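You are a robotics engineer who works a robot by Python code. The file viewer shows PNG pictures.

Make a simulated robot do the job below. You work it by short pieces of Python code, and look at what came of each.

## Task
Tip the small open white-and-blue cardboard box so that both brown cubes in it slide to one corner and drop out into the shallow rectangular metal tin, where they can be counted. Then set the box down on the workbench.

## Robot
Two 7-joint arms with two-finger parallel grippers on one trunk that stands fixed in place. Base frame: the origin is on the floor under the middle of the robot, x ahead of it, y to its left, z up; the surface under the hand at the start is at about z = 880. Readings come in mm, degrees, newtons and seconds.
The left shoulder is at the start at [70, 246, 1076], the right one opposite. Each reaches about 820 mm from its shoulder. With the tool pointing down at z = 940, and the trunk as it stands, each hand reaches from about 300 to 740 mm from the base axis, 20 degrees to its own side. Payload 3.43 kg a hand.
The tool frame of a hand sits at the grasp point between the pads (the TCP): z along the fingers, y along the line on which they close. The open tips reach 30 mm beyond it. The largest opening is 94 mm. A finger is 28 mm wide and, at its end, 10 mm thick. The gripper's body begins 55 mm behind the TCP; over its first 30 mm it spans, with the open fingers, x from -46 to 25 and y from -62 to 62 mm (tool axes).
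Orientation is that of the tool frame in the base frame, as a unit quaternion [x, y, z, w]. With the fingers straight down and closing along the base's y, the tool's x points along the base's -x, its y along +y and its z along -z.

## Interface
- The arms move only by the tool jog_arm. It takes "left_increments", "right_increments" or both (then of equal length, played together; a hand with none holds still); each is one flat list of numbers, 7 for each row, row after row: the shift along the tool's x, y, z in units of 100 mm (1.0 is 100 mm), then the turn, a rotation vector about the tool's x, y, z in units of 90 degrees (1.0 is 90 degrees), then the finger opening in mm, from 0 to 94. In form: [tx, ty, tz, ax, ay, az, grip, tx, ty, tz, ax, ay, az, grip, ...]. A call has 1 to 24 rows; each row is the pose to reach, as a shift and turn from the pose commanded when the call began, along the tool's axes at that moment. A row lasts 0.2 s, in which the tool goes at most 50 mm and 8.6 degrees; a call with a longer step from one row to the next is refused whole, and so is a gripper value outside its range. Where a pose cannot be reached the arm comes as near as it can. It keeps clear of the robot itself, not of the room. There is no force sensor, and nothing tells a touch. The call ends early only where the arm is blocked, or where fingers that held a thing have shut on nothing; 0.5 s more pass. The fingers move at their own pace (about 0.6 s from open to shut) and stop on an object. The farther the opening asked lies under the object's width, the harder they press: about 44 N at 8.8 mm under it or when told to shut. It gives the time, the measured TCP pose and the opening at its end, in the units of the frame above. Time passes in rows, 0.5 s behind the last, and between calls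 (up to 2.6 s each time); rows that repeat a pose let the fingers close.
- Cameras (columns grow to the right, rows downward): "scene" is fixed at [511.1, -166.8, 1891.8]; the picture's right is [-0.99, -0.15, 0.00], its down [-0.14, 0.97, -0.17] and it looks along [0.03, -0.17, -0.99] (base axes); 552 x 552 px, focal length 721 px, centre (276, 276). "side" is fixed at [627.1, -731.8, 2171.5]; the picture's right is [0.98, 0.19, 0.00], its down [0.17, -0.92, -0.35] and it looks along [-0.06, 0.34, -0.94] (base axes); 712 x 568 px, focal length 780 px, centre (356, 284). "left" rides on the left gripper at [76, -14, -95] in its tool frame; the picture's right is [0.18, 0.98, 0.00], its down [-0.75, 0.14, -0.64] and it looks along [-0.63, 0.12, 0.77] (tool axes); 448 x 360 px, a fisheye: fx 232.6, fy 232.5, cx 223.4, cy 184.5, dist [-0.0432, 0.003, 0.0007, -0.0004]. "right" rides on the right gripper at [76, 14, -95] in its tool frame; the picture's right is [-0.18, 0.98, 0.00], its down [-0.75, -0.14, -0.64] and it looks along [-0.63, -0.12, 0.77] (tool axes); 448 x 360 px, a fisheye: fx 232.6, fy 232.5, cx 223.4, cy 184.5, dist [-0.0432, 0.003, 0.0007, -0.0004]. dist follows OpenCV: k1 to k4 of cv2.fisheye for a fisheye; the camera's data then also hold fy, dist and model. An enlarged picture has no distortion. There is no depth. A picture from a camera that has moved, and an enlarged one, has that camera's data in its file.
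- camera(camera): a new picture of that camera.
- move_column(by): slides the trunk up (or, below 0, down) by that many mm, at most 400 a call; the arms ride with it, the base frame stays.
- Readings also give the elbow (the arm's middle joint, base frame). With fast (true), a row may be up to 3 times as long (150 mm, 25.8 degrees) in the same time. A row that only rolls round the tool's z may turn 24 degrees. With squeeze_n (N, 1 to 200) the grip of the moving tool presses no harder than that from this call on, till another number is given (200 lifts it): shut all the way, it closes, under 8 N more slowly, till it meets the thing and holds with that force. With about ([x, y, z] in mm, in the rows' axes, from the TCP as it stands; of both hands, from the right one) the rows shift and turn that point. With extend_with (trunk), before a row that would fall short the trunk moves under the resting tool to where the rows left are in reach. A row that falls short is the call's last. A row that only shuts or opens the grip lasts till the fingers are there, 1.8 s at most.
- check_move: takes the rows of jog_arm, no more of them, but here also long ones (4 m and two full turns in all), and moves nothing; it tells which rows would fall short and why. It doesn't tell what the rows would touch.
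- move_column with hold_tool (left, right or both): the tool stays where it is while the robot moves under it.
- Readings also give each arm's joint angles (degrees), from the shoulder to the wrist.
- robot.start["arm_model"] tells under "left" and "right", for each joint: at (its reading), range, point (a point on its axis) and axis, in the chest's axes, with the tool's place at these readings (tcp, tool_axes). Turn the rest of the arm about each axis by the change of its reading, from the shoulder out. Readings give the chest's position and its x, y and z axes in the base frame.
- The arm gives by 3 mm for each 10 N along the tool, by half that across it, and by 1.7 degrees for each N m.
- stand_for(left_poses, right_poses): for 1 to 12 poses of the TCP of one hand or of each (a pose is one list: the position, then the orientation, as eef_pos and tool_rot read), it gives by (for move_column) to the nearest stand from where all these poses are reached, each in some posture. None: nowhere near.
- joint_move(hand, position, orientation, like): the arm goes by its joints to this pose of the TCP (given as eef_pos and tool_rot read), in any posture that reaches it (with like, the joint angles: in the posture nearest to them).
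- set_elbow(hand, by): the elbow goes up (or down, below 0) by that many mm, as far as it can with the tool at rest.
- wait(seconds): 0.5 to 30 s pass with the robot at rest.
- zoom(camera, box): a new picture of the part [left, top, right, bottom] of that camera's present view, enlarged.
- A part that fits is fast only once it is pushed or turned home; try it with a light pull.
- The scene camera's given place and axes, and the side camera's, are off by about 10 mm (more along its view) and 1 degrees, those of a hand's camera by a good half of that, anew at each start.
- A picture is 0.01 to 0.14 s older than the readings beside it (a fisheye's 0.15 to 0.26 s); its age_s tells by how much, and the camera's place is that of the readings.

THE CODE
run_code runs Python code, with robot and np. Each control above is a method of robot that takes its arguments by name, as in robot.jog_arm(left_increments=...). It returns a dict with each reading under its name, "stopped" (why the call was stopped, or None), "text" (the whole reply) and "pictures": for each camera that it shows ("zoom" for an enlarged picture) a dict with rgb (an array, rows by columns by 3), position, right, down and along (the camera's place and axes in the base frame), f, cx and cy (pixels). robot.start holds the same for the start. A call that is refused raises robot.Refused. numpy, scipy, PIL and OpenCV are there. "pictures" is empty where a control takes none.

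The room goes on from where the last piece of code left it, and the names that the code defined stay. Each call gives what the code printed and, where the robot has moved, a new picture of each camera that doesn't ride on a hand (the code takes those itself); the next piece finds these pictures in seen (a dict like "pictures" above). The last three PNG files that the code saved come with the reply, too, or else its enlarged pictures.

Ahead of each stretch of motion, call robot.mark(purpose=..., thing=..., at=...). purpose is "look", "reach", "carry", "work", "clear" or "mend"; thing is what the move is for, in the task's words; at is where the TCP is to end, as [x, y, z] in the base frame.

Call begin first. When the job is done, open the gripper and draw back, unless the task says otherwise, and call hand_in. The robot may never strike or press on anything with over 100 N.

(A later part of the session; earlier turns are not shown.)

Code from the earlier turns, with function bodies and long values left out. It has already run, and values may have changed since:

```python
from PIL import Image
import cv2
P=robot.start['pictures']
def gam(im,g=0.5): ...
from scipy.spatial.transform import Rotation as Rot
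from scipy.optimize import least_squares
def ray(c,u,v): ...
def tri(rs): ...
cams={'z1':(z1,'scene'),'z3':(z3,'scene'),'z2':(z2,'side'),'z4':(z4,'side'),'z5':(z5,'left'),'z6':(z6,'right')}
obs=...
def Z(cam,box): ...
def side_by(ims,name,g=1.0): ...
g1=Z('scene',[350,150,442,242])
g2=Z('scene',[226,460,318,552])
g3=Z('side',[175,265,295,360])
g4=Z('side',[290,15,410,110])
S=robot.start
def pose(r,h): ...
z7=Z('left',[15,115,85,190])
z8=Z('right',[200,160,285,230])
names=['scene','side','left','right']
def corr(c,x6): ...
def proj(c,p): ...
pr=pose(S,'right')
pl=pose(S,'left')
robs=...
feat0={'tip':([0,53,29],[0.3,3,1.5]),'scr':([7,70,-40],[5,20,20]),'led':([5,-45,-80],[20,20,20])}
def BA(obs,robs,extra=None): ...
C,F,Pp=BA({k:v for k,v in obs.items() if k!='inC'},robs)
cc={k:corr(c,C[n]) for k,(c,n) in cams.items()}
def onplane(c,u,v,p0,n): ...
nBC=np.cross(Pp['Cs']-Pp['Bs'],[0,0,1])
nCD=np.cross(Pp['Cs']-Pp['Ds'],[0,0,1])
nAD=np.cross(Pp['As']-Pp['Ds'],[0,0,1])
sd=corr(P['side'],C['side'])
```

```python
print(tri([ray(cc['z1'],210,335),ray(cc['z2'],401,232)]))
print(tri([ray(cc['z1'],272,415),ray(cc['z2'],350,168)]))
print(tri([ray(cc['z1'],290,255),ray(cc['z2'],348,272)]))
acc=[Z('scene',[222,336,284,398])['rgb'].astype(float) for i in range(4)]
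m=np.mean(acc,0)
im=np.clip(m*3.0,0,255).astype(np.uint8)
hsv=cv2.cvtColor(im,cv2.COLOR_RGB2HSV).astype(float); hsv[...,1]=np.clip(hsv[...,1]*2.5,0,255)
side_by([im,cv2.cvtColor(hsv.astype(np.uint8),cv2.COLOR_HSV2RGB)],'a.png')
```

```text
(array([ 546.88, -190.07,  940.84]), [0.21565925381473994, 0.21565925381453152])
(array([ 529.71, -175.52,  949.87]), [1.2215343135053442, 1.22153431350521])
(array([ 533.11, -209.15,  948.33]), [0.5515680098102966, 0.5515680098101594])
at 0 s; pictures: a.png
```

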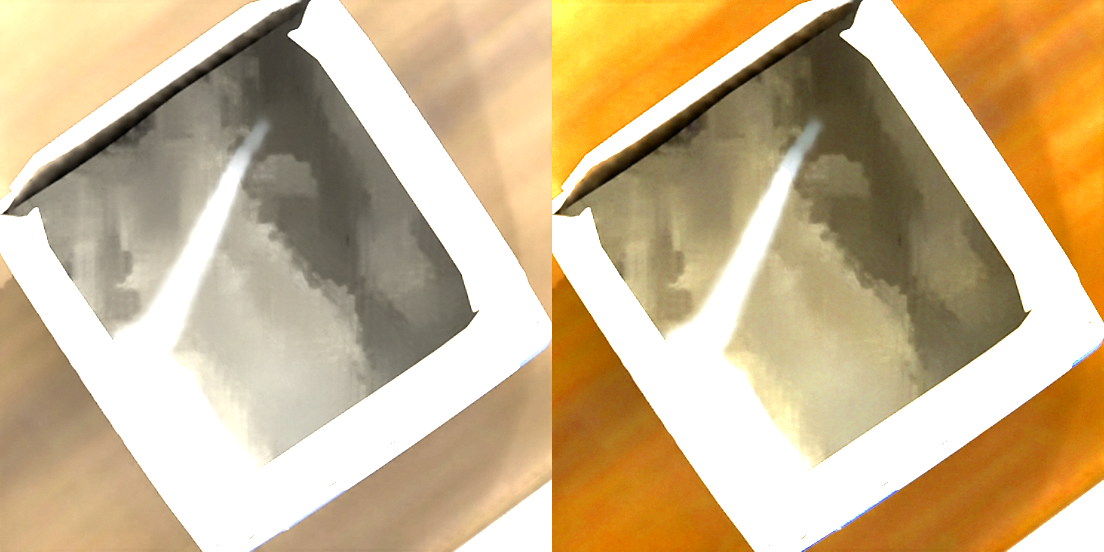

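```python
AM=S['arm_model']['right']; at=np.array(AM['at']); rng=np.array(AM['range']); pts=np.array(AM['point']); axs=np.array(AM['axis']); axs/=np.linalg.norm(axs,axis=1)[:,None]
chest=np.array(S['chest position'])
R0=Rot.from_matrix(np.array(AM['tool_axes']).T)
def fk(q,ch=None):
    ch=chest if ch is None else ch
    R=np.eye(3);t=np.zeros(3);Pj=[];Aj=[]
    for i in range(7):
        Pj.append(R@pts[i]+t+ch);Aj.append(R@axs[i])
        Ri=Rot.from_rotvec(axs[i]*np.radians(q[i]-at[i])).as_matrix()
        t=t+R@(pts[i]-Ri@pts[i]);R=R@Ri
    return R@np.array(AM['tcp'])+t+ch,Rot.from_matrix(R)*R0,np.array(Pj),np.array(Aj)
def ik(p,R,q,n=40):
    q=q.copy()
    for it in range(n):
        pp,RR,Pj,Aj=fk(q)
        e=np.r_[(p-pp)/300,(R*RR.inv()).as_rotvec()]
        if np.linalg.norm(e)<2e-4: break
        J=np.vstack([np.cross(Aj,pp-Pj).T/300,Aj.T])
        m=np.minimum(q-rng[:,0],rng[:,1]-q); W=np.diag(np.clip(m/30,0.05,1))
        dq=W@J.T@np.linalg.solve(J@W@J.T+1e-4*np.eye(6),e)
        q=np.clip(q+np.degrees(dq)*min(1,0.2/np.abs(dq).max()),rng[:,0],rng[:,1])
    return q,np.linalg.norm(e)
BC0=np.array([533.0,-204.0,880.]); yaw0=-46.0
print([np.degrees(np.arctan2(*(Pp[a]-Pp[b])[1::-1])) for a,b in (('As','Bs'),('Ds','Cs'),('Cs','Bs'),('Ds','As'))])
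TIN=np.mean([Pp['T%d'%i] for i in (1,2,3,4)],0); print(TIN)
def Rz(a): return Rot.from_euler('z',a,degrees=True)
def Rbt(al):
    a=np.radians(al); z=np.array([np.cos(a),0,-np.sin(a)]); y=np.array([0,1.,0]); return Rot.from_matrix(np.array([np.cross(y,z),y,z]).T)
def boxR(th,phi,head,al):
    d=np.array([np.cos(np.radians(phi)),np.sin(np.radians(phi)),0])
    R=Rot.from_rotvec(np.cross([0,0,1],d)*np.radians(th))
    z=(R*Rbt(al)).apply([0,0,1]); return Rz(head-np.degrees(np.arctan2(z[1],z[0])))*R
def interp(a,b,n):
    rv=(a[1].inv()*b[1]).as_rotvec()
    return [(a[0]+(b[0]-a[0])*s,a[1]*Rot.from_rotvec(rv*s)) for s in np.arange(1,n+1)/n]
def rows(p0,path,g):
    out=[]
    for i,(p,R) in enumerate(path):
        out+=list(p0[1].inv().apply(p-p0[0])/100)+list((p0[1].inv()*R).as_rotvec(degrees=True)/90)+[g[i] if hasattr(g,'__len__') else g]
    return [float(x) for x in out]
al=15; tb=np.array([-5,0,45.])
Rg=Rz(yaw0)*Rbt(al); pg=BC0+Rz(yaw0).apply(tb)
pre=(pg-Rg.apply([0,0,85]),Rg)
q=at.copy()
for p,R in interp(pr,pre,14)+interp(pre,(pg,Rg),3):
    q,e=ik(p,R,q); print(q,round(e,3),fk(q)[2][3],fk(q)[2][5])
qg=q.copy()
for sgn in (1,-1):
  for head in (-46,-20,10):
    lip=np.array([28,sgn*22,118.]); q=qg.copy()
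    key=[(pg+[0,0,60],Rg)]
    for th in (30,60,90,120,145,170):
        Rb=boxR(th,45*sgn,head,al)
        z=np.interp(th,[30,60,90,120,145],[1040,1000,945,915,908])
        key.append((np.r_[TIN[:2],z]+Rb.apply(tb-lip),Rb*Rbt(al)))
    print(sgn,head); a=(pg,Rg)
    for b in key:
        for p,R in interp(a,b,8): q,e=ik(p,R,q)
        a=b; print('  ',q,round(e,3),fk(q)[2][3],fk(q)[2][5])
    print(robot.check_move(right_increments=rows(pr,[pre,(pg,Rg)]+key,94))['text'])
```

```text
61.14 136.23 163.84] 0.0 [ 121.92 -504.1  1202.5 ] [ 389.27 -361.42 1347.1 ]
[150.43  71.19  65.69 110.55  51.38 137.87 172.  ] 0.0 [ 138.84 -512.81 1173.07] [ 378.22 -332.92 1324.99]
[114.5   72.45 103.82 117.04  31.23 149.12 172.  ] 0.0 [ 171.04 -514.83 1129.71] [ 368.06 -303.88 1301.23]
[ 94.33  69.16 122.96 122.81  14.8  157.12 172.  ] 0.0 [ 194.25 -509.2  1101.3 ] [ 358.97 -274.41 1275.89]
[ 84.85  65.23 129.32 127.71  -0.43 163.89 172.  ] 0.0 [ 212.82 -500.75 1081.65] [ 351.09 -244.63 1249.06]
[ 82.47  61.95 126.95 131.53 -11.95 164.   172.  ] 0.106 [ 227.59 -491.86 1072.79] [ 344.63 -214.25 1221.  ]
[ 84.3   58.61 119.36 134.01 -23.41 164.   172.  ] 0.23 [ 243.03 -481.16 1072.99] [ 339.69 -182.43 1191.96]
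[ 90.98  54.44 106.48 134.81 -34.17 164.   172.  ] 0.39 [ 260.9  -466.47 1087.37] [ 336.18 -147.84 1161.84]
[103.66  46.8   87.99 133.4  -42.5  164.   172.  ] 0.631 [ 283.36 -438.26 1126.59] [ 333.48 -106.27 1129.19]
[118.61  29.92  68.02 128.57 -45.08 164.   172.  ] 0.992 [ 307.18 -368.04 1192.68] [ 330.04  -50.61 1085.69]
[125.28   7.53  55.18 119.9  -41.82 164.   172.  ] 1.332 [ 316.21 -261.27 1229.46] [ 329.34    5.16 1025.54]
[124.86  -9.83  47.19 109.46 -37.09 164.   172.  ] 1.516 [ 312.08 -176.6  1220.02] [337.49  44.18 968.34]
[121.51 -22.26  40.2   98.36 -32.25 164.   172.  ] 1.592 [ 303.62 -120.11 1192.59] [352.37  72.75 922.1 ]
[118.55 -18.25  38.62  97.88 -38.03 164.   172.  ] 1.583 [ 317.02 -139.22 1183.95] [370.93  54.36 914.96]
[115.74 -14.15  37.54  97.03 -44.16 164.   172.  ] 1.57 [ 328.63 -159.18 1174.5 ] [389.16  36.2  908.23]
[112.94 -10.01  36.99  95.76 -50.84 164.   172.  ] 1.555 [ 338.47 -179.56 1163.77] [406.95  18.6  901.51]
1 -46
   [121.42   0.86  45.42 103.97 -50.8  164.   172.  ] 1.374 [ 327.69 -230.71 1208.96] [407.77   6.28 985.  ]
   [ 52.53  42.92 147.    89.94 -28.09 111.86 172.  ] 0.097 [ 261.72 -432.84  959.77] [ 548.19 -319.84 1093.57]
   [ 63.46  49.63 139.96  81.14  -8.66 112.12 136.78] 0.0 [ 260.49 -455.72 1005.71] [ 561.71 -381.48 1134.14]
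   [ 66.87  46.6  135.74  70.43  -5.51  99.89  98.81] 0.0 [ 274.69 -443.63 1011.18] [ 591.31 -398.98 1113.63]
   [ 65.68  45.28 129.05  72.81 -15.54  89.79  82.2 ] 0.0 [ 277.82 -437.02 1002.07] [ 596.25 -357.55 1072.95]
   [ 64.45  44.97 120.5   77.27 -32.92  88.05  78.02] 0.0 [ 277.15 -434.06  993.16] [ 588.28 -311.7  1024.25]
   [ 64.69  41.96 109.85  75.31 -54.48  91.91  74.2 ] 0.0 [ 285.37 -420.35  984.8 ] [ 587.17 -275.17  960.76]
right hand would fall short: row 1, 2, 3, 4, 5 (row 1: joint 6, 7 at its end (1 is at the shoulder); short by 210.0 mm and 48.0 degrees; another posture of the arm reaches the last pose; with extend_with the robot looks for a place from which the rows are in reach)
1 -20
   [121.42   0.86  45.42 103.97 -50.8  164.   172.  ] 1.374 [ 327.69 -230.71 1208.96] [407.77   6.28 985.  ]
   [ 50.64  59.94 146.91  91.3   14.61  78.14 171.79] 0.0 [ 208.32 -489.96  994.04] [ 517.28 -417.43 1103.69]
   [ 65.04  56.5  138.33  74.89  23.25  86.04 120.61] 0.0 [ 238.68 -478.05 1021.41] [ 554.39 -458.99 1134.12]
   [ 69.37  50.35 133.88  63.28  24.35  76.21  79.35] 0.0 [ 265.1  -456.79 1024.04] [ 588.66 -461.74 1113.62]
   [ 63.4   53.44 130.75  73.98  15.65  60.1   69.69] 0.0 [ 248.57 -466.68 1007.7 ] [ 574.94 -422.35 1072.94]
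   [ 55.81  56.94 128.84  85.3   -9.45  51.77  79.  ] 0.0 [ 226.7  -477.53  991.44] [ 547.68 -384.64 1024.25]
   [ 48.14  55.71 127.64  89.3  -46.48  53.91  89.33] 0.0 [ 217.62 -473.47  967.39] [ 530.67 -352.28  960.78]
right hand would fall short: row 1, 2, 3, 4, 5 (row 1: joint 6, 7 at its end (1 is at the shoulder); short by 210.0 mm and 48.0 degrees; another posture of the arm reaches the last pose; with extend_with the robot looks for a place from which the rows are in reach)
1 10
   [121.42   0.86  45.42 103.97 -50.8  164.   172.  ] 1.374 [ 327.69 -230.71 1208.96] [407.77   6.28 985.  ]
   [ 58.99  61.72 141.76  71.05  62.46  61.29 125.38] 0.0 [ 212.99 -493.76 1016.67] [ 535.87 -524.21 1103.65]
   [ 76.74  48.13 135.97  44.89  51.1   78.9   72.55] 0.0 [ 277.49 -449.33 1048.61] [ 588.79 -541.63 1134.1 ]
   [ 81.46  39.   134.38  29.86  54.3   70.73  26.36] 0.0 [ 308.34 -413.23 1060.79] [ 619.84 -526.87 1113.59]
   [ 64.77  49.91 137.9   57.16  64.78  49.87  11.7 ] 0.0 [ 261.39 -456.17 1009.63] [ 588.27 -499.63 1072.88]
   [ 49.93  58.53 140.85  74.7   74.83  22.56   4.89] 0.0 [ 212.28 -484.66  985.73] [ 545.82 -480.61 1024.15]
   [ 36.47  61.25 144.02  83.12  69.81  -7.74   8.1 ] 0.0 [ 180.73 -492.96  965.7 ] [ 514.94 -461.13  960.66]
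right hand would fall short: row 1, 2, 3, 4, 5, 6, 9 (row 1: joint 6, 7 at its end (1 is at the shoulder); short by 210.0 mm and 48.0 degrees; another posture of the arm reaches the last pose; with extend_with the robot looks for a place from which the rows are in reach)
-1 -46
   [121.42   0.86  45.42 103.97 -50.8  164.   172.  ] 1.374 [ 327.69 -230.71 1208.96] [407.77   6.28 985.  ]
   [ 58.13  10.86 147.    65.69 -57.28 105.59 172.  ] 1.122 [ 326.77 -286.22  945.06] [ 619.17 -160.7  1052.22]
   [ 87.97   5.99 147.    17.56 -35.41  95.8  172.  ] 1.641 [ 359.88 -261.65 1090.27] [ 691.97 -256.5  1139.55]
   [ 87.26   8.07 147.    16.43 -35.51  93.79 172.  ] 2.36 [ 359.34 -272.16 1086.69] [ 692.58 -282.69 1126.35]
   [ 67.87  24.87 140.9   53.1  -29.72  85.34  -9.39] 0.0 [ 328.86 -352.3   995.1 ] [ 651.86 -303.85 1072.95]
   [ 55.33  32.3  141.14  71.67 -45.36  83.98  20.3 ] 0.0 [ 292.16 -386.49  949.8 ] [ 606.31 -294.28 1024.23]
   [ 44.66  36.79 140.84  80.55 -66.03  81.78  51.39] 0.0 [ 256.81 -405.91  918.97] [ 569.85 -291.89  960.75]
right hand would fall short: row 1, 2, 3, 4, 5, 6, 7, 8, 9 (row 1: joint 6, 7 at its end (1 is at the shoulder); short by 210.0 mm and 48.0 degrees; another posture of the arm reaches the last pose; with extend_with the robot looks for a place from which the rows are in reach)
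-1 -20
   [121.42   0.86  45.42 103.97 -50.8  164.   172.  ] 1.374 [ 327.69 -230.71 1208.96] [407.77   6.28 985.  ]
   [ 33.85  28.68 147.   101.26 -17.56  93.73 172.  ] 1.225 [ 236.07 -372.31  872.17] [ 499.47 -195.42  982.02]
   [ 43.46   8.84 147.    87.55 -40.89 107.8  172.  ] 1.648 [ 286.12 -276.08  883.31] [ 537.75 -103.64 1023.6 ]
   [ 63.07   4.36 147.    54.86 -46.86 103.64 172.  ] 2.278 [ 339.31 -253.42  966.54] [ 638.84 -130.59 1055.59]
   [ 65.67  43.32 129.93  71.55   5.64  66.37 -15.19] 0.0 [ 283.57 -429.58  999.8 ] [ 601.38 -349.7  1072.94]
   [ 51.6   50.49 136.73  84.58 -13.2   54.75  24.11] 0.0 [ 239.65 -457.93  968.45] [ 556.26 -361.07 1024.24]
   [ 37.64  53.95 142.39  89.98 -46.16  47.6   71.34] 0.0 [ 201.17 -470.94  943.54] [ 522.44 -374.9   960.77]
right hand would fall short: row 1, 2, 3, 4, 5, 6, 7, 8, 9 (row 1: joint 6, 7 at its end (1 is at the shoulder); short by 210.0 mm and 48.0 degrees; another posture of the arm reaches the last pose; with extend_with the robot looks for a place from which the rows are in reach)
-1 10
   [121.42   0.86  45.42 103.97 -50.8  164.   172.  ] 1.374 [ 327.69 -230.71 1208.96] [407.77   6.28 985.  ]
   [ 44.43  57.01 147.    91.95  42.92  68.8  172.  ] 0.509 [ 207.18 -481.56  970.87] [ 522.17 -397.48 1051.2 ]
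   [ 46.2   39.42 147.    85.73  21.82  99.48 172.  ] 1.098 [ 255.63 -418.89  931.75] [ 561.03 -314.08 1023.86]
   [ 32.24  41.22 147.    87.18  46.41  80.58 172.  ] 1.908 [ 212.49 -426.16  895.77] [ 530.59 -320.3   914.25]
   [ 28.    47.4  147.    84.25  75.59  37.37 172.  ] 2.108 [ 189.14 -449.7   903.84] [ 515.46 -374.51  879.23]
   [ 44.34  57.53 146.04  93.42 164.   -36.05 172.  ] 1.503 [ 205.57 -482.87  971.72] [ 518.87 -390.36 1049.34]
   [ 35.84  58.58 147.    75.04 164.    15.32 172.  ] 1.285 [ 186.18 -486.17  956.74] [ 521.59 -494.75  944.1 ]
right hand would fall short: row 1, 2, 3, 4, 5, 6, 7, 8, 9 (row 1: joint 6, 7 at its end (1 is at the shoulder); short by 210.0 mm and 48.0 degrees; another posture of the arm reaches the last pose; with extend_with the robot looks for a place from which the rows are in reach)
at 0 s; pictures: scene, side
```

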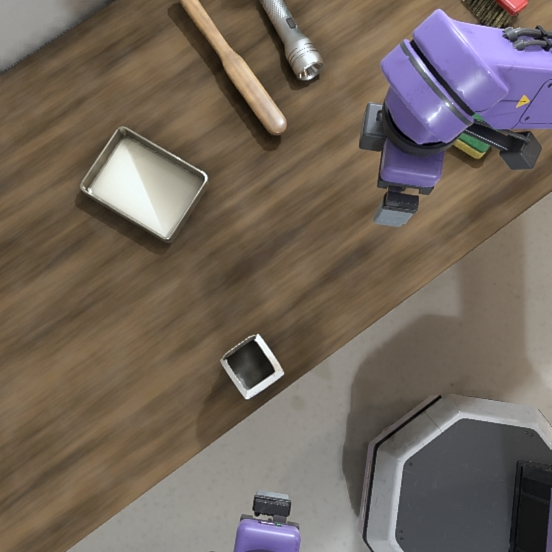

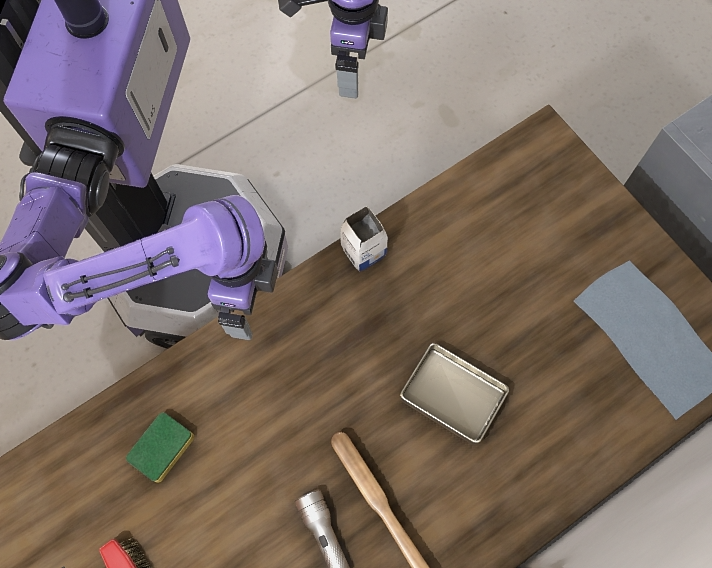

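```python
print([np.degrees(np.arctan2(*(Pp[a]-Pp[b])[1::-1])) for a,b in (('As','Bs'),('Ds','Cs'),('Cs','Bs'),('Ds','As'))],TIN)
rs=np.random.RandomState(0)
for yaw in (-46,44):
  for flip in (0,180):
    al=20
    Rg=Rz(yaw)*Rbt(al)*Rz(flip); pg=BC0+Rz(yaw).apply(tb)
    sols=[]
    for k in range(60):
        q,e=ik(pg,Rg,rs.uniform(rng[:,0]*.9,rng[:,1]*.9),50)
        if e<1e-3 and all(np.abs(q-s).max()>35 for s in sols): sols.append(q)
    print('yaw',yaw,'flip',flip)
    for q in sorted(sols,key=lambda q:(q[5]<0,-q[0])): print('   ',q.round(),fk(q)[2][3].round())
```

```text
[np.float64(-46.93328143086982), np.float64(-45.93612715693253), np.float64(44.29819768543556), np.float64(43.597158802130636)] [ 725.94 -436.08  904.18]
yaw -46 flip 0
    [136.  -2.  29. 115.  45.  95. -59.] [ 287. -221. 1267.]
    [  91.   34.   75.  115.  -48.  163. -135.] [ 325. -388. 1071.]
    [  26.   14.  140.  115.  -98.  138. -172.] [ 215. -297.  828.]
    [ 102.   31.   64.  115.  -82. -149. -172.] [ 329. -373. 1117.]
    [  30.   18.  136.  115. -162. -145.  122.] [ 229. -316.  842.]
yaw -46 flip 180
    [140. -10.  25. 115.  54.  86. 127.] [ 271. -186. 1276.]
    [115.  23.  50. 115.   1. 132.  88.] [ 326. -340. 1177.]
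    [ 91.  34.  74. 115. -46. 163.  46.] [ 325. -387. 1073.]
    [ 36.  23. 130. 115. -98. 155.   5.] [ 247. -340.  864.]
    [145. -20.  21. 115. -73. -73.  -7.] [ 247. -137. 1278.]
    [  90.   35.   76.  115.  -80. -164.   12.] [ 324. -388. 1069.]
yaw 44 flip 0
    [148.  29.  -4. 123. -88.  50.  -0.] [ 229. -390. 1273.]
    [143.  65.  15. 123. -93.  13.   0.] [ 172. -506. 1162.]
    [134. -23. -27. 123. -83. 103.   4.] [ 284. -147. 1245.]
    [ 127.   76.   35.  123. -163.    1.   69.] [ 153. -525. 1107.]
    [126.  77.  37. 123. 163.   1. 102.] [ 152. -525. 1105.]
    [110.  80.  53. 123.  97.   5. 164.] [ 146. -528. 1085.]
    [ 22.  76. 147. 123.  80.  23. 162.] [ 126. -524. 1004.]
    [ -52.  104. -146.  123. -141.    1.   47.] [ 153. -524. 1109.]
    [ -64.  101. -133.  123.  101.    4.  161.] [ 148. -527. 1091.]
    [ 148.   28.   -4.  123.  119.  -51. -153.] [ 231. -385. 1275.]
    [ 138.  -14.  -21.  123.  152.  -93. -121.] [ 279. -190. 1269.]
    [ 136.   72.   25.  123.   84.   -5. -172.] [ 160. -519. 1129.]
    [ 127.   76.   35.  123.   11.   -1. -104.] [ 153. -525. 1107.]
    [125.  77.  38. 123. -35.  -1. -58.] [ 152. -525. 1104.]
    [ 82.  82.  84. 123. -86. -10.  -9.] [ 140. -530. 1062.]
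    [ 32.  78. 137. 123. -89. -19.  -7.] [ 129. -527. 1020.]
    [ -53.  104. -146.  123.   35.   -1. -128.] [ 153. -524. 1109.]
    [ -66.  101. -131.  123.  -78.   -4.  -16.] [ 147. -528. 1089.]
yaw 44 flip 180
    [ 134.   73.   27.  123. -101.    4. -172.] [ 158. -521. 1124.]
    [ 127.   76.   35.  123. -164.    1. -110.] [ 153. -525. 1107.]
    [126.  77.  37. 123. 164.   1. -78.] [ 152. -525. 1105.]
    [ 94.  81.  71. 123.  92.   8. -14.] [ 142. -529. 1071.]
    [ 23.  76. 146. 123.  80.  22. -18.] [ 126. -524. 1006.]
    [ -62.  101. -135.  123.  104.    3.  -21.] [ 148. -527. 1094.]
    [148.  38.  -0. 123. 112. -41.  20.] [ 215. -426. 1253.]
    [ 134.  -23.  -27.  123.  161. -103.   68.] [ 284. -147. 1245.]
    [131.  74.  30. 123.  74.  -3.  15.] [ 156. -522. 1118.]
    [120.  78.  42. 123. -69.  -2. 155.] [ 150. -526. 1097.]
    [ 67.  82.  99. 123. -87. -12. 172.] [ 137. -530. 1052.]
at 0 s; pictures: none, as the robot has not moved
```

```python
al=20; tb=np.array([-5,0,45.])
for flip,sgn,q0 in ((0,-1,[136,-2,29,115,45,95,-59]),(180,1,[136,-2,29,115,45,95,121])):
  Rt=Rbt(al)*Rz(flip)
  Rg=Rz(yaw0)*Rt; pg=BC0+Rz(yaw0).apply(tb)
  pre=(pg-Rg.apply([0,0,90])+[0,0,10],Rg)
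  qp,e=ik(*pre,np.array(q0,float)); print('flip',flip,'pre',pre[0],qp,e)
  for s in np.linspace(0,1,9):
    p,R,Pj,_=fk(at+(qp-at)*s); print('    ',p.round(),(p+R.apply([76,14,-95])).round(),Pj[3].round(),Pj[5].round())
  q=qp
  for p,R in interp(pre,(pg,Rg),4): q,e=ik(p,R,q)
  qg=q; print(qg)
  for head in (-60,-46,-20):
    lip=np.array([28,sgn*22,118.]); q=qg.copy()
    key=[(pg+[0,0,60],Rg)]
    for th in (30,60,90,120,145,170):
        Rb=boxR(th,45*sgn,head,al)
        z=np.interp(th,[30,60,90,120,145],[1040,1000,945,915,908])
        key.append((np.r_[TIN[:2],z]+Rb.apply(tb-lip),Rb*Rt))
    print(sgn,head); a=(pg,Rg)
    for b in key:
        for p,R in interp(a,b,8): q,e=ik(p,R,q)
        a=b; print('  ',q.round(),round(e,3),fk(q)[2][3].round(),fk(q)[2][5].round(),(p+R.apply([76,14,-95])).round())
```

```text
flip 0 pre [ 470.78 -139.57  965.78] [144.43  -6.26  41.35 119.65  53.34 103.83 -63.22] 1.3065097270856773e-06
     [ 413. -418. 1195.] [ 337. -404. 1290.] [ 122. -487. 1232.] [ 413. -418. 1385.]
     [ 432. -389. 1189.] [ 361. -395. 1288.] [ 138. -461. 1261.] [ 432. -343. 1373.]
     [ 452. -358. 1178.] [ 406. -373. 1291.] [ 156. -431. 1284.] [ 445. -272. 1347.]
     [ 469. -323. 1161.] [ 462. -324. 1283.] [ 176. -397. 1302.] [ 451. -205. 1309.]
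     [ 484. -285. 1137.] [ 512. -250. 1251.] [ 195. -360. 1313.] [ 448. -145. 1261.]
     [ 493. -246. 1105.] [ 535. -165. 1187.] [ 214. -320. 1318.] [ 436.  -95. 1206.]
     [ 495. -207. 1065.] [ 521.  -92. 1098.] [ 230. -279. 1316.] [ 415.  -55. 1147.]
     [ 488. -171. 1018.] [ 471.  -50. 1004.] [ 244. -238. 1308.] [ 384.  -27. 1088.]
     [ 471. -140.  966.] [401. -47. 927.] [ 254. -196. 1295.] [ 347.  -11. 1031.]
[136.53  -2.62  28.97 114.67  45.34  94.46 -58.41]
-1 -60
   [146.   1.  31. 117.  50.  94. -66.] 0.0 [ 254. -236. 1301.] [ 406.  -72. 1050.] [ 460. -108.  946.]
   [110.  11.  33.  37.  70.  81. -90.] 0.0 [ 348. -286. 1152.] [ 679. -243. 1116.] [ 737. -250. 1008.]
   [105.   7.  26.  20.  94.  80. -66.] 0.117 [ 355. -271. 1125.] [ 691. -274. 1134.] [ 818. -281. 1057.]
   [104.   7.  11.  20. 105.  70. -20.] 0.113 [ 356. -278. 1115.] [ 691. -302. 1106.] [ 834. -351. 1075.]
   [ -43.  147.  -98.    2.   72.   44. -117.] 2.28 [ 248. -381. 1263.] [ 430. -578. 1464.] [ 775. -366. 1084.]
   [ -66.  147. -147.    2.   78.  164. -172.] 2.393 [ 310. -392. 1155.] [ 555. -582. 1281.] [ 710. -347. 1074.]
   [ -66.  147. -147.    2.   71.  164. -172.] 2.663 [ 310. -392. 1155.] [ 555. -582. 1281.] [ 645. -328. 1041.]
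-1 -46
   [146.   1.  31. 117.  50.  94. -66.] 0.0 [ 254. -236. 1301.] [ 406.  -72. 1050.] [ 460. -108.  946.]
   [121.  21.  34.  62.  65.  68. -84.] 0.0 [ 318. -338. 1198.] [ 633. -260. 1116.] [ 692. -253. 1008.]
   [105.  12.  45.  23.  78.  75. -74.] 0.0 [ 353. -287. 1128.] [ 689. -279. 1139.] [ 778. -263. 1057.]
   [ 99.  11.  45.  15.  76.  67. -31.] 0.01 [ 357. -283. 1099.] [ 692. -306. 1109.] [ 810. -328. 1075.]
   [114.  22.  31.  55.  48.  61.  41.] 0.0 [ 331. -342. 1162.] [ 649. -303. 1062.] [ 757. -356. 1084.]
   [118.  23.  22.  72.  19.  74.  82.] 0.0 [ 322. -348. 1180.] [ 605. -293. 1009.] [ 689. -354. 1074.]
   [116.  19.  14.  79.  -2.  96. 107.] 0.0 [ 329. -336. 1173.] [ 572. -294.  945.] [ 621. -351. 1041.]
-1 -20
   [146.   1.  31. 117.  50.  94. -66.] 0.0 [ 254. -236. 1301.] [ 406.  -72. 1050.] [ 460. -108.  946.]
   [133.  37.  30.  84.  63.  45. -89.] 0.0 [ 261. -411. 1221.] [ 566. -318. 1116.] [ 615. -286. 1008.]
   [122.  32.  42.  64.  81.  55. -75.] 0.0 [ 300. -383. 1192.] [ 624. -312. 1139.] [ 697. -258. 1057.]
   [115.  31.  44.  56.  76.  47. -30.] 0.0 [ 313. -380. 1165.] [ 641. -332. 1110.] [ 754. -302. 1075.]
   [117.  41.  43.  73.  33.  41.  38.] 0.0 [ 286. -423. 1160.] [ 598. -350. 1062.] [ 719. -351. 1084.]
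   [110.  53.  51.  85. -12.  53.  76.] 0.0 [ 257. -465. 1123.] [ 555. -361. 1009.] [ 657. -378. 1074.]
   [100.  59.  55.  88. -48.  70. 105.] 0.0 [ 242. -482. 1090.] [ 525. -376.  945.] [ 595. -405. 1041.]
flip 180 pre [ 470.78 -139.57  965.78] [144.42  -6.26  41.35 119.65  53.34 103.84 116.79] 1.3055321290886983e-06
     [ 413. -418. 1195.] [ 337. -404. 1290.] [ 122. -487. 1232.] [ 413. -418. 1385.]
     [ 432. -389. 1189.] [ 355. -366. 1281.] [ 138. -461. 1261.] [ 432. -343. 1373.]
     [ 451. -358. 1178.] [ 373. -330. 1267.] [ 156. -431. 1284.] [ 445. -272. 1347.]
     [ 469. -323. 1161.] [ 390. -293. 1249.] [ 176. -397. 1302.] [ 451. -205. 1309.]
     [ 484. -285. 1137.] [ 405. -255. 1226.] [ 195. -360. 1313.] [ 448. -145. 1261.]
     [ 493. -246. 1105.] [ 418. -216. 1197.] [ 214. -320. 1318.] [ 436.  -95. 1206.]
     [ 495. -207. 1065.] [ 425. -177. 1161.] [ 230. -279. 1316.] [ 415.  -55. 1147.]
     [ 488. -171. 1018.] [ 425. -139. 1118.] [ 244. -238. 1308.] [ 384.  -27. 1088.]
     [ 471. -140.  966.] [ 417. -104. 1070.] [ 254. -196. 1295.] [ 347.  -11. 1031.]
[136.52  -2.63  28.97 114.67  45.34  94.47 121.59]
1 -60
   [146.   1.  31. 117.  50.  94. 114.] 0.0 [ 254. -236. 1301.] [ 405.  -72. 1050.] [ 475. -165. 1089.]
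   [136.  23.  17.  80.  70.  71.  57.] 0.0 [ 279. -352. 1249.] [ 582. -299. 1116.] [ 661. -392. 1114.]
   [137.  29.  16.  75.  81.  69.   3.] 0.0 [ 267. -379. 1244.] [ 585. -357. 1139.] [ 689. -407. 1096.]
   [129.  25.  14.  67.  79.  63. -35.] 0.0 [ 292. -365. 1222.] [ 609. -370. 1110.] [ 707. -387. 1039.]
   [125.  14.   5.  66.  67.  61. -42.] 0.0 [ 318. -314. 1211.] [ 619. -325. 1062.] [ 706. -353.  981.]
   [118.   1.  -4.  66.  57.  69. -44.] 0.0 [ 338. -256. 1187.] [ 622. -281. 1009.] [ 704. -335.  936.]
   [106.  -8. -15.  57.  51.  82. -57.] 0.0 [ 353. -213. 1130.] [ 631. -249.  945.] [ 706. -332.  894.]
1 -46
   [146.   1.  31. 117.  50.  94. 114.] 0.0 [ 254. -236. 1301.] [ 405.  -72. 1050.] [ 475. -165. 1089.]
   [141.  29.  13.  87.  67.  56.  55.] 0.0 [ 252. -383. 1258.] [ 553. -338. 1116.] [ 653. -409. 1114.]
   [139.  33.  14.  77.  84.  55.  -6.] 0.0 [ 252. -400. 1244.] [ 570. -393. 1139.] [ 683. -417. 1096.]
   [131.  30.  13.  68.  82.  49. -42.] 0.0 [ 280. -385. 1222.] [ 596. -401. 1110.] [ 696. -393. 1039.]
   [129.  17.   2.  73.  59.  45. -34.] 0.0 [ 304. -330. 1227.] [ 595. -355. 1062.] [ 687. -361.  981.]
   [124.   3.  -7.  77.  41.  57. -26.] 0.0 [ 325. -266. 1214.] [ 587. -310. 1009.] [ 680. -343.  936.]
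   [114.  -9. -16.  73.  36.  75. -35.] 0.0 [ 344. -211. 1165.] [ 589. -277.  945.] [ 682. -339.  894.]
1 -20
   [146.   1.  31. 117.  50.  94. 114.] 0.0 [ 254. -236. 1301.] [ 405.  -72. 1050.] [ 475. -165. 1089.]
   [147.  33.   1.  88.  86.  20.  36.] 0.0 [ 227. -403. 1264.] [ 527. -423. 1116.] [ 648. -444. 1114.]
   [137.  42.  17.  69. 105.  40. -46.] 0.0 [ 243. -434. 1217.] [ 567. -466. 1139.] [ 679. -438. 1096.]
   [127.  40.  22.  61. 101.  32. -81.] 0.0 [ 270. -423. 1192.] [ 594. -461. 1110.] [ 680. -411. 1039.]
   [130.  35.  12.  75.  33.  23. -31.] 0.0 [ 271. -409. 1209.] [ 573. -420. 1062.] [ 658. -386.  981.]
   [128.  38.  15.  85. -10.  50. -27.] 0.0 [ 271. -419. 1198.] [ 546. -384. 1009.] [ 644. -373.  936.]
   [122.  27.   9.  87. -28.  82. -36.] 0.0 [ 304. -377. 1189.] [ 533. -353.  945.] [ 644. -369.  894.]
at 0 s; pictures: none, as the robot has not moved
```

```python
al=8; tb=np.array([-4,0,43.]); yaw0=-46.2
Rt=Rbt(al)*Rz(180); Rg=Rz(yaw0)*Rt; pg=BC0+Rz(yaw0).apply(tb)
def boxpts(lo,hi,n=4): return np.array(np.meshgrid(*[np.linspace(a,b,n) for a,b in zip(lo,hi)])).reshape(3,-1).T
def cyl(r,z0,z1): return np.array([[r*np.cos(a),r*np.sin(a),z] for a in np.linspace(0,6.28,13) for z in np.linspace(z0,z1,5)])
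def hand(op=94): return np.vstack([boxpts([-15,op/2,-55],[15,op/2+16,30]),boxpts([-15,-op/2-16,-55],[15,-op/2,30]),boxpts([-25,-62,-115],[25,62,-55]),boxpts([-52,-25,-125],[-25,25,-75]),boxpts([54,-8,-120],[98,36,-73]),boxpts([30,-8,-140],[90,36,-100]),cyl(50,-240,-120)])
HP=hand(); LP=pl[0]+pl[1].apply(HP*[1,-1,1])
from scipy.spatial import cKDTree
LT=cKDTree(LP)
ne=np.array([-(155.7+667.4),833.3-7.5,0]); ne/=np.linalg.norm(ne); e0=np.array([833.3,155.7,880])
print('box centre to edge',(e0-BC0)@ne)
def clear(p,R,op=94):
    W=p+R.apply(hand(op)); b=Rz(-yaw0).apply(W-BC0)-[0,0,59]
    db=np.linalg.norm(np.maximum(np.abs(b)-[30,30,59],0),axis=1).min()
    dt=np.hypot(np.maximum((W-e0)@ne,0),np.maximum(W[:,2]-880,0)).min()
    t=Rz(21.6).apply(W-np.r_[TIN[:2],892]); dn=np.linalg.norm(np.maximum(np.abs(t)-[76,56,13],0),axis=1).min()
    return np.array([db,dt,dn,LT.query(W)[0].min()]).round()
def bez(Ps,s):
    Ps=[np.array(p,float) for p in Ps]
    while len(Ps)>1: Ps=[a+(b-a)*s for a,b in zip(Ps[:-1],Ps[1:])]
    return Ps[0]
fw=Rz(yaw0).apply([1,0,0])
pre=(pg-fw*85+[0,0,25],Rg)
def ease(n,k=2):
    w=np.array([min(1,(i+1)/(k+1),(n-i)/(k+1)) for i in range(n)]); return np.cumsum(w)/w.sum()
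rv=(pr[1].inv()*Rg).as_rotvec(); print(np.degrees(np.linalg.norm(rv)))
app=[(bez([pr[0],[440,-300,1130],pre[0]-fw*25+[0,0,95],pre[0]],s),pr[1]*Rot.from_rotvec(rv*s)) for s in ease(20)]
q=at.copy()
for p,R in app+interp(pre,(pg,Rg),3):
    q,e=ik(p,R,q); print(p.round(),q.round(),round(e,3),fk(q)[2][3].round(),fk(q)[2][5].round(),clear(p,R))
lip=np.array([28,22,118.]); key=[(pg+[0,0,60],Rg)]
for th in (30,60,90,120,145,170):
    Rb=boxR(th,45,-46,al); z=np.interp(th,[30,60,90,120,145],[1040,1000,945,915,908])
    key.append((np.r_[TIN[:2],z]+Rb.apply(tb-lip),Rb*Rt))
a=(pg,Rg)
for b in key:
    for p,R in interp(a,b,8): q,e=ik(p,R,q)
    a=b; print('  ',q.round(),round(e,3),fk(q)[2][3].round(),fk(q)[2][5].round(),clear(p,R,58))
print(robot.check_move(right_increments=rows(pr,app[1::2]+[(pg,Rg)]+key,94))['text'])
```

```text
box centre to edge 42.766270248980994
145.4805235935317
[ 415. -410. 1193.] [169.  58.  39.  89.  59. 151. 134.] 0.0 [ 124. -483. 1238.] [ 417. -404. 1382.] [218. 280. 329. 260.]
[ 418. -397. 1185.] [168.  55.  38.  91.  61. 149. 134.] 0.0 [ 129. -476. 1246.] [ 424. -379. 1374.] [205. 269. 322. 238.]
[ 422. -376. 1173.] [167.  51.  37.  94.  63. 145. 134.] 0.0 [ 136. -463. 1260.] [ 433. -341. 1360.] [186. 252. 311. 206.]
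[ 426. -354. 1161.] [166.  47.  37.  97.  65. 142. 134.] 0.0 [ 145. -448. 1273.] [ 439. -302. 1343.] [168. 235. 302. 168.]
[ 429. -333. 1149.] [164.  43.  38. 100.  67. 139. 133.] 0.0 [ 155. -431. 1285.] [ 443. -262. 1325.] [150. 219. 295. 119.]
[ 433. -311. 1136.] [162.  38.  39. 102.  67. 137. 133.] 0.0 [ 167. -412. 1295.] [ 445. -224. 1305.] [133. 203. 288.  74.]
[ 436. -289. 1124.] [159.  33.  40. 104.  68. 135. 133.] 0.0 [ 180. -391. 1303.] [ 445. -186. 1283.] [119. 187. 281.  36.]
[ 440. -268. 1110.] [157.  29.  41. 105.  68. 133. 132.] 0.0 [ 193. -369. 1310.] [ 443. -151. 1260.] [106. 174. 275.   8.]
[ 443. -247. 1097.] [155.  24.  42. 106.  67. 131. 131.] 0.0 [ 205. -345. 1314.] [ 439. -117. 1235.] [ 93. 161. 268.   3.]
[ 446. -228. 1083.] [153.  19.  43. 107.  66. 130. 130.] 0.0 [ 217. -320. 1316.] [ 433.  -87. 1210.] [ 83. 149. 262.   4.]
[ 449. -209. 1069.] [151.  14.  43. 108.  65. 128. 129.] 0.0 [ 227. -295. 1316.] [ 426.  -60. 1183.] [ 66. 139. 259.   5.]
[ 452. -193. 1054.] [149.   9.  44. 108.  64. 127. 127.] 0.0 [ 236. -271. 1313.] [ 417.  -36. 1156.] [ 50. 129. 259.  13.]
[ 455. -178. 1040.] [148.   4.  44. 109.  62. 126. 126.] 0.0 [ 243. -248. 1309.] [ 407.  -17. 1129.] [ 35. 119. 260.  31.]
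[ 457. -165. 1025.] [146.  -0.  44. 110.  60. 124. 124.] 0.0 [ 249. -226. 1304.] [ 397.   -2. 1102.] [ 20. 109. 264.  54.]
[ 460. -154. 1010.] [144.  -4.  43. 110.  58. 123. 123.] 0.0 [ 254. -207. 1297.] [ 386.    8. 1075.] [ 11.  99. 268.  74.]
[ 463. -146.  995.] [143.  -7.  43. 112.  55. 121. 121.] 0.0 [ 259. -191. 1289.] [ 374.   13. 1049.] [ 16.  89. 272.  80.]
[ 466. -141.  979.] [141. -10.  41. 113.  51. 119. 120.] 0.0 [ 263. -177. 1281.] [ 363.   13. 1023.] [ 21.  78. 275.  90.]
[ 469. -139.  964.] [140. -13.  40. 115.  48. 117. 119.] 0.0 [ 267. -165. 1273.] [352.   7. 998.] [ 27.  65. 276. 104.]
[ 470. -139.  953.] [139. -14.  39. 116.  45. 116. 119.] 0.0 [ 269. -159. 1268.] [345.   0. 982.] [ 31.  57. 276. 114.]
[ 471. -140.  948.] [138. -15.  38. 117.  43. 116. 119.] 0.0 [ 271. -157. 1265.] [341.  -4. 975.] [ 32.  52. 274. 120.]
[ 491. -160.  940.] [136. -13.  33. 116.  42. 112. 121.] 0.0 [ 279. -165. 1260.] [361. -24. 966.] [ 17.  41. 246. 124.]
[ 511. -181.  931.] [134. -12.  29. 115.  40. 109. 122.] 0.0 [ 288. -174. 1254.] [380. -45. 958.] [ 17.  32. 217. 128.]
[ 530. -201.  923.] [132. -10.  26. 112.  38. 105. 124.] 0.0 [ 296. -183. 1246.] [400. -65. 950.] [ 17.  24. 189. 137.]
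   [143.  -7.  28. 116.  42. 103. 118.] 0.0 [ 264. -198. 1286.] [ 400.  -65. 1010.] [  0.  75. 196.  80.]
   [141.  23.   8.  93.  52.  56.  78.] 0.0 [ 260. -356. 1267.] [ 539. -317. 1084.] [ 64.  72.  47. 180.]
   [144.  27.   7.  86.  79.  50.  20.] 0.0 [ 246. -378. 1267.] [ 550. -366. 1124.] [125.  62.  37. 217.]
   [135.  28.   9.  73.  87.  48. -32.] 0.0 [ 271. -381. 1238.] [ 583. -396. 1116.] [147.  49.  24. 254.]
   [131.  19.   4.  72.  76.  43. -46.] 0.0 [ 296. -340. 1233.] [ 598. -364. 1088.] [100.  53.  30. 238.]
   [128.   6.  -5.  76.  56.  46. -36.] 0.0 [ 314. -278. 1231.] [ 592. -317. 1046.] [ 35.  44.  19. 211.]
   [120.  -8. -13.  77.  45.  61. -37.] 0.0 [ 332. -216. 1196.] [ 587. -275.  986.] [  9.   8.   3. 205.]
right hand would fall short: row 5, 6, 7, 8, 9, 10, 11, 12, 13, 14, 15, 16, 17, 18 (row 5: the arm would meet the other arm; short by 30.0 mm and 10.0 degrees; another posture of the arm reaches the last pose; with extend_with the robot looks for a place from which the rows are in reach)
at 0 s; pictures: scene, side
```

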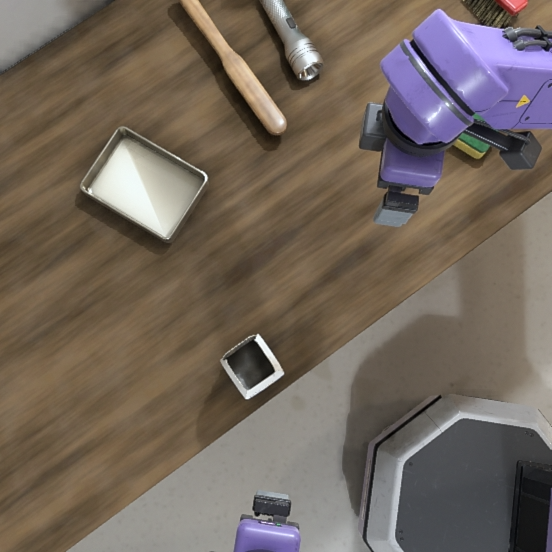

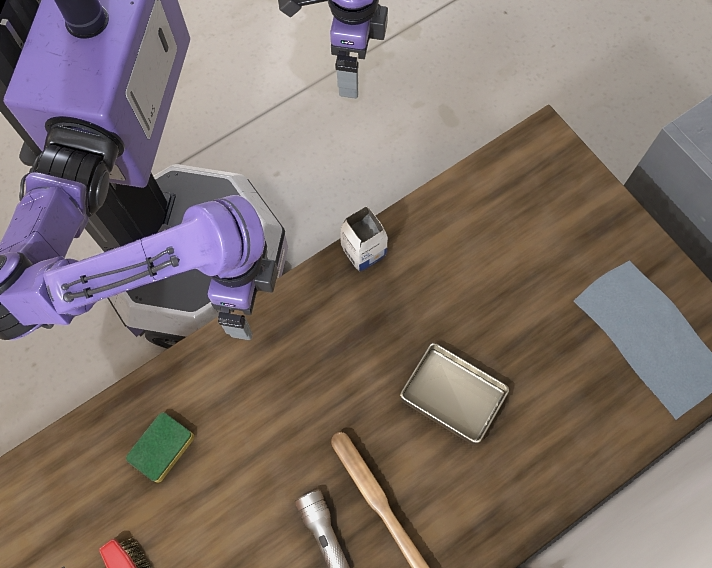

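```python
from scipy.optimize import minimize
def mkapp(x,n=20):
    out=[]
    for s in ease(n):
        out.append((bez([pr[0],x[:3],x[3:6],pre[0]],s),Rot.from_rotvec(np.radians(x[6:9]*0.25)*4*s*(1-s))*pr[1]*Rot.from_rotvec(rv*s)))
    return out
sh=np.array([70,-247,1076.])
def cost(x):
    pa=mkapp(x); c=0; pp=pr[0]
    for i,(p,R) in enumerate(pa):
        W=p+R.apply(HP); b=Rz(-yaw0).apply(W-BC0)-[0,0,59]
        db=np.linalg.norm(np.maximum(np.abs(b)-[30,30,59],0),axis=1).min()
        dt=np.hypot(np.maximum((W-e0)@ne,0),np.maximum(W[:,2]-880,0)).min()
        dl=LT.query(W)[0].min(); w=p+R.apply([0,0,-190])
        c+=max(0,(45 if i<15 else 31)-db)**2+max(0,50-dt)**2+max(0,80-dl)**2+max(0,320-np.linalg.norm(w-sh))**2
        c+=np.sum((p-pp)**2)*0.03; pp=p
    return c+np.sum(x[6:]**2)*0.02
o=minimize(cost,np.r_[420,-330,1060,400,-140,1000,0,0,0],method='Powell',options=dict(maxfev=2500)); print(o.x,o.fun)
app=mkapp(o.x,21)
q=at.copy(); a=pr
for p,R in app+interp(pre,(pg,Rg),3):
    q,e=ik(p,R,q); Pj=fk(q)[2]; fa=LT.query(np.linspace(Pj[3],Pj[5],10))[0].min()
    print(p.round(),q.round(),round(e,3),Pj[5].round(),clear(p,R),round(fa),round(np.degrees((a[1].inv()*R).magnitude()),1)); a=(p,R)
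print(robot.check_move(right_increments=rows(pr,app[::2]+[(pg,Rg)]+key,94))['text'])
```

```text
[ 273.94 -314.9  1038.86  376.46  -78.12  891.54   12.59    2.2    -3.67] 437.3698337631491
[ 406. -411. 1188.] [170.  60.  40.  91.  56. 154. 134.] 0.0 [ 409. -406. 1378.] [220. 276. 331. 262.] 332 2.4
[ 393. -400. 1171.] [170.  63.  41.  97.  51. 157. 131.] 0.0 [ 400. -385. 1361.] [210. 256. 327. 246.] 310 4.8
[ 377. -381. 1147.] [170.  65.  41. 106.  48. 159. 130.] 0.0 [ 388. -351. 1334.] [196. 227. 321. 223.] 277 7.2
[ 364. -360. 1123.] [169.  65.  42. 114.  49. 157. 132.] 0.0 [ 379. -315. 1307.] [185. 199. 315. 187.] 245 7.3
[ 355. -339. 1100.] [167.  63.  42. 120.  52. 153. 137.] 0.0 [ 371. -279. 1280.] [179. 175. 309. 152.] 214 7.3
[ 349. -316. 1078.] [163.  60.  44. 125.  56. 147. 142.] 0.0 [ 364. -241. 1251.] [168. 156. 305. 118.] 185 7.4
[ 346. -294. 1056.] [159.  55.  46. 128.  60. 142. 146.] 0.0 [ 359. -204. 1223.] [148. 141. 303.  86.] 156 7.4
[ 345. -271. 1036.] [153.  48.  49. 130.  62. 137. 150.] 0.0 [ 354. -167. 1195.] [126. 129. 300.  76.] 137 7.5
[ 347. -249. 1017.] [148.  41.  51. 131.  63. 135. 153.] 0.0 [ 350. -132. 1167.] [111. 122. 297.  75.] 132 7.5
[ 352. -227. 1000.] [144.  33.  53. 130.  63. 133. 154.] 0.0 [ 347.  -99. 1140.] [ 94. 111. 294.  79.] 131 7.6
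[ 358. -207.  984.] [140.  26.  53. 128.  62. 132. 153.] 0.0 [ 344.  -68. 1113.] [ 74.  99. 291.  92.] 141 7.7
[ 366. -188.  971.] [137.  18.  53. 125.  61. 131. 151.] 0.0 [ 342.  -41. 1088.] [ 60.  89. 289. 103.] 152 7.7
[ 376. -171.  959.] [136.  11.  52. 122.  60. 130. 148.] 0.0 [ 340.  -18. 1064.] [ 48.  81. 289. 113.] 157 7.8
[ 387. -157.  949.] [135.   4.  51. 119.  58. 129. 144.] 0.0 [ 339.    1. 1043.] [ 45.  76. 290. 131.] 152 7.8
[ 399. -145.  942.] [134.  -2.  49. 117.  57. 128. 139.] 0.0 [ 338.   15. 1023.] [ 45.  70. 290. 148.] 146 7.9
[ 413. -136.  938.] [134.  -7.  47. 115.  54. 127. 134.] 0.0 [ 337.   24. 1007.] [ 46.  66. 290. 152.] 142 7.9
[ 427. -131.  936.] [134. -10.  45. 114.  52. 125. 130.] 0.0 [337.  26. 993.] [ 45.  62. 289. 145.] 139 8.0
[ 441. -130.  937.] [135. -13.  43. 114.  49. 123. 125.] 0.0 [338.  23. 983.] [ 43.  57. 288. 137.] 138 8.1
[ 456. -132.  941.] [136. -14.  41. 115.  46. 120. 121.] 0.0 [339.  13. 976.] [ 38.  54. 283. 129.] 139 8.1
[ 466. -137.  945.] [137. -14.  39. 116.  43. 118. 119.] 0.0 [340.   2. 975.] [ 34.  52. 278. 123.] 141 5.4
[ 471. -140.  948.] [138. -14.  38. 117.  42. 117. 118.] 0.0 [341.  -4. 975.] [ 32.  52. 274. 120.] 141 2.7
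[ 491. -160.  940.] [136. -12.  34. 116.  40. 113. 120.] 0.0 [361. -24. 966.] [ 17.  41. 246. 124.] 143 0.0
[ 511. -181.  931.] [134. -11.  30. 115.  39. 110. 122.] 0.0 [380. -45. 958.] [ 17.  32. 217. 128.] 147 0.0
[ 530. -201.  923.] [132.  -9.  26. 112.  37. 106. 123.] 0.0 [400. -65. 950.] [ 17.  24. 189. 137.] 149 0.0
right hand would fall short: row 15, 16, 17, 18, 19 (row 15: joint 3, 7 at its end (1 is at the shoulder); short by 11.0 mm and 127.0 degrees; another posture of the arm reaches the last pose; with extend_with the robot looks for a place from which the rows are in reach)
at 0 s; pictures: scene, side
```

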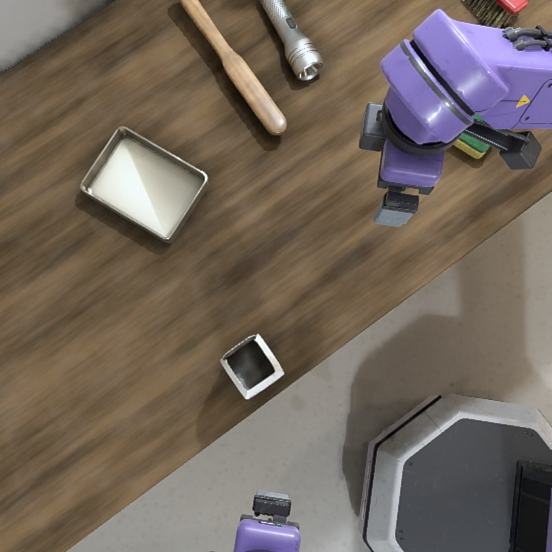

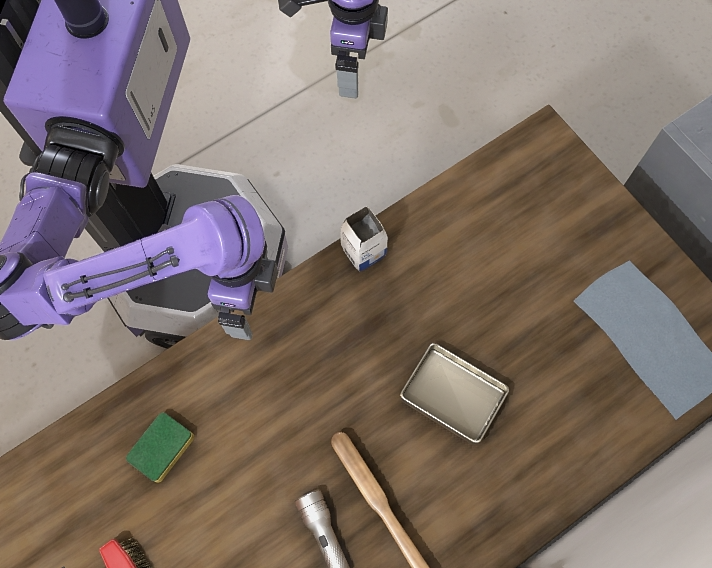

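```python
def rows(p0,path,g):
    out=[]; prev=np.zeros(3)
    for i,(p,R) in enumerate(path):
        v=(p0[1].inv()*R).as_rotvec(degrees=True); n=np.linalg.norm(v)
        if n>1:
            v2=v/n*(n-360)
            if np.linalg.norm(v2-prev)<np.linalg.norm(v-prev): v=v2
        prev=v
        out+=list(p0[1].inv().apply(p-p0[0])/100)+list(v/90)+[g[i] if hasattr(g,'__len__') else g]
    return [float(x) for x in out]
r_=rows(pr,app[::2]+[(pg,Rg)]+key,94); print(np.array(r_).reshape(-1,7)[11:])
print(robot.check_move(right_increments=r_)['text'])
print(robot.check_move(right_increments=rows(pr,app,94))['text'])
```

```text
[[-1.17  2.16  2.73  1.02  0.43 -1.18 94.  ]
 [-1.17  2.16  2.13  1.02  0.43 -1.18 94.  ]
 [-2.42 -0.2   2.02  0.77  0.53 -1.52 94.  ]
 [-2.34 -0.49  2.01  0.53  0.66 -1.92 94.  ]
 [-2.64 -0.76  2.13  0.33  1.02 -2.29 94.  ]
 [-2.96 -0.62  2.11  0.01  1.71 -2.25 94.  ]
 [-3.05 -0.3   2.05 -0.41  2.25 -1.79 94.  ]
 [-3.06  0.06  2.08 -0.87  2.47 -1.16 94.  ]]
every row is in reach
every row is in reach
at 0 s; pictures: scene, side
```

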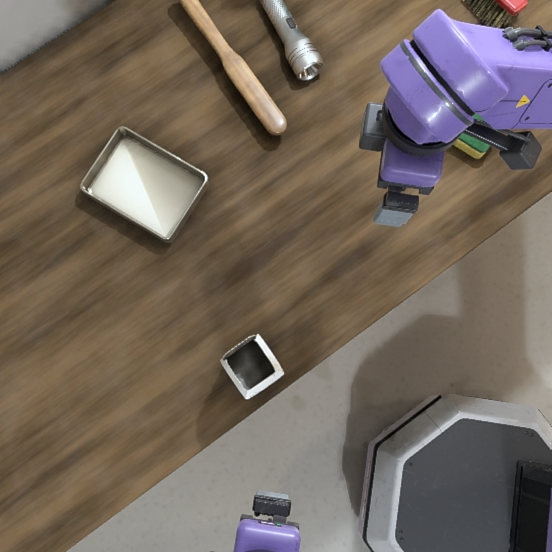

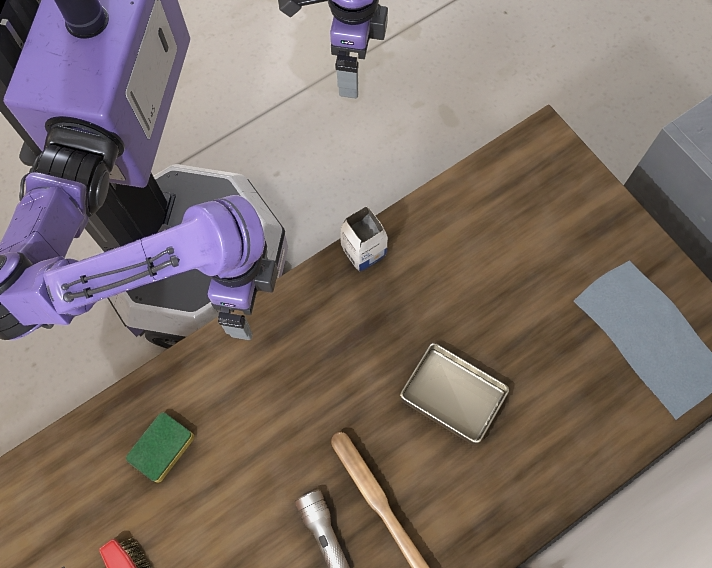

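```python
pre=(pg-fw*85+[0,0,8],Rg)
x=o.x.copy(); x[5]=915
app=mkapp(x,21)
cl=np.array([clear(*a) for a in app]); print(cl.min(0))
cmd=pr
def go(path,g,**kw):
    global cmd,last
    r=robot.jog_arm(right_increments=rows(cmd,path,g),**kw); last=r
    cmd=path[-1]; m=pose(r,'right')
    print('stopped',r['stopped'],'t',r['time_s'],'pos',m[0],'err',m[0]-cmd[0],(m[1]*cmd[1].inv()).as_rotvec(degrees=True),'open',r['right_opening'],r['right_joint angles'],r['right_elbow'],r['chest position'])
    return r
t=robot.check_move(right_increments=rows(pr,app,94))['text']; print(t)
if 'every row' in t and cl.min(0)[0]>28 and cl.min(0)[3]>60 and cl.min(0)[1]>30:
    robot.mark(purpose='reach',thing='small open white-and-blue cardboard box',at=pg.tolist())
    r=go(app,94)
    h1=robot.camera(camera='right')['pictures']['right']
    Image.fromarray(h1['rgb']).resize((896,720),Image.LANCZOS).save('a.png')
    s1=Z('scene',[205,320,375,490]); s2=Z('side',[270,160,430,288]); side_by([s1['rgb'],s2['rgb']],'b.png')
```

```text
[ 32.  36. 272.  72.]
every row is in reach
stopped None t 4.8 pos [ 472.2 -139.1  929.3] err [ 0.8   0.66 -1.7 ] [-0.05  0.05 -0.05] open 94.0 [130.1, -9.5, 39.4, 115.9, 30.3, 126.7, 112.6] [299.6, -179.9, 1237.8] [-0.6, -0.6, 1074.4]
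at 5 s; pictures: scene, side, a.png, b.png
```

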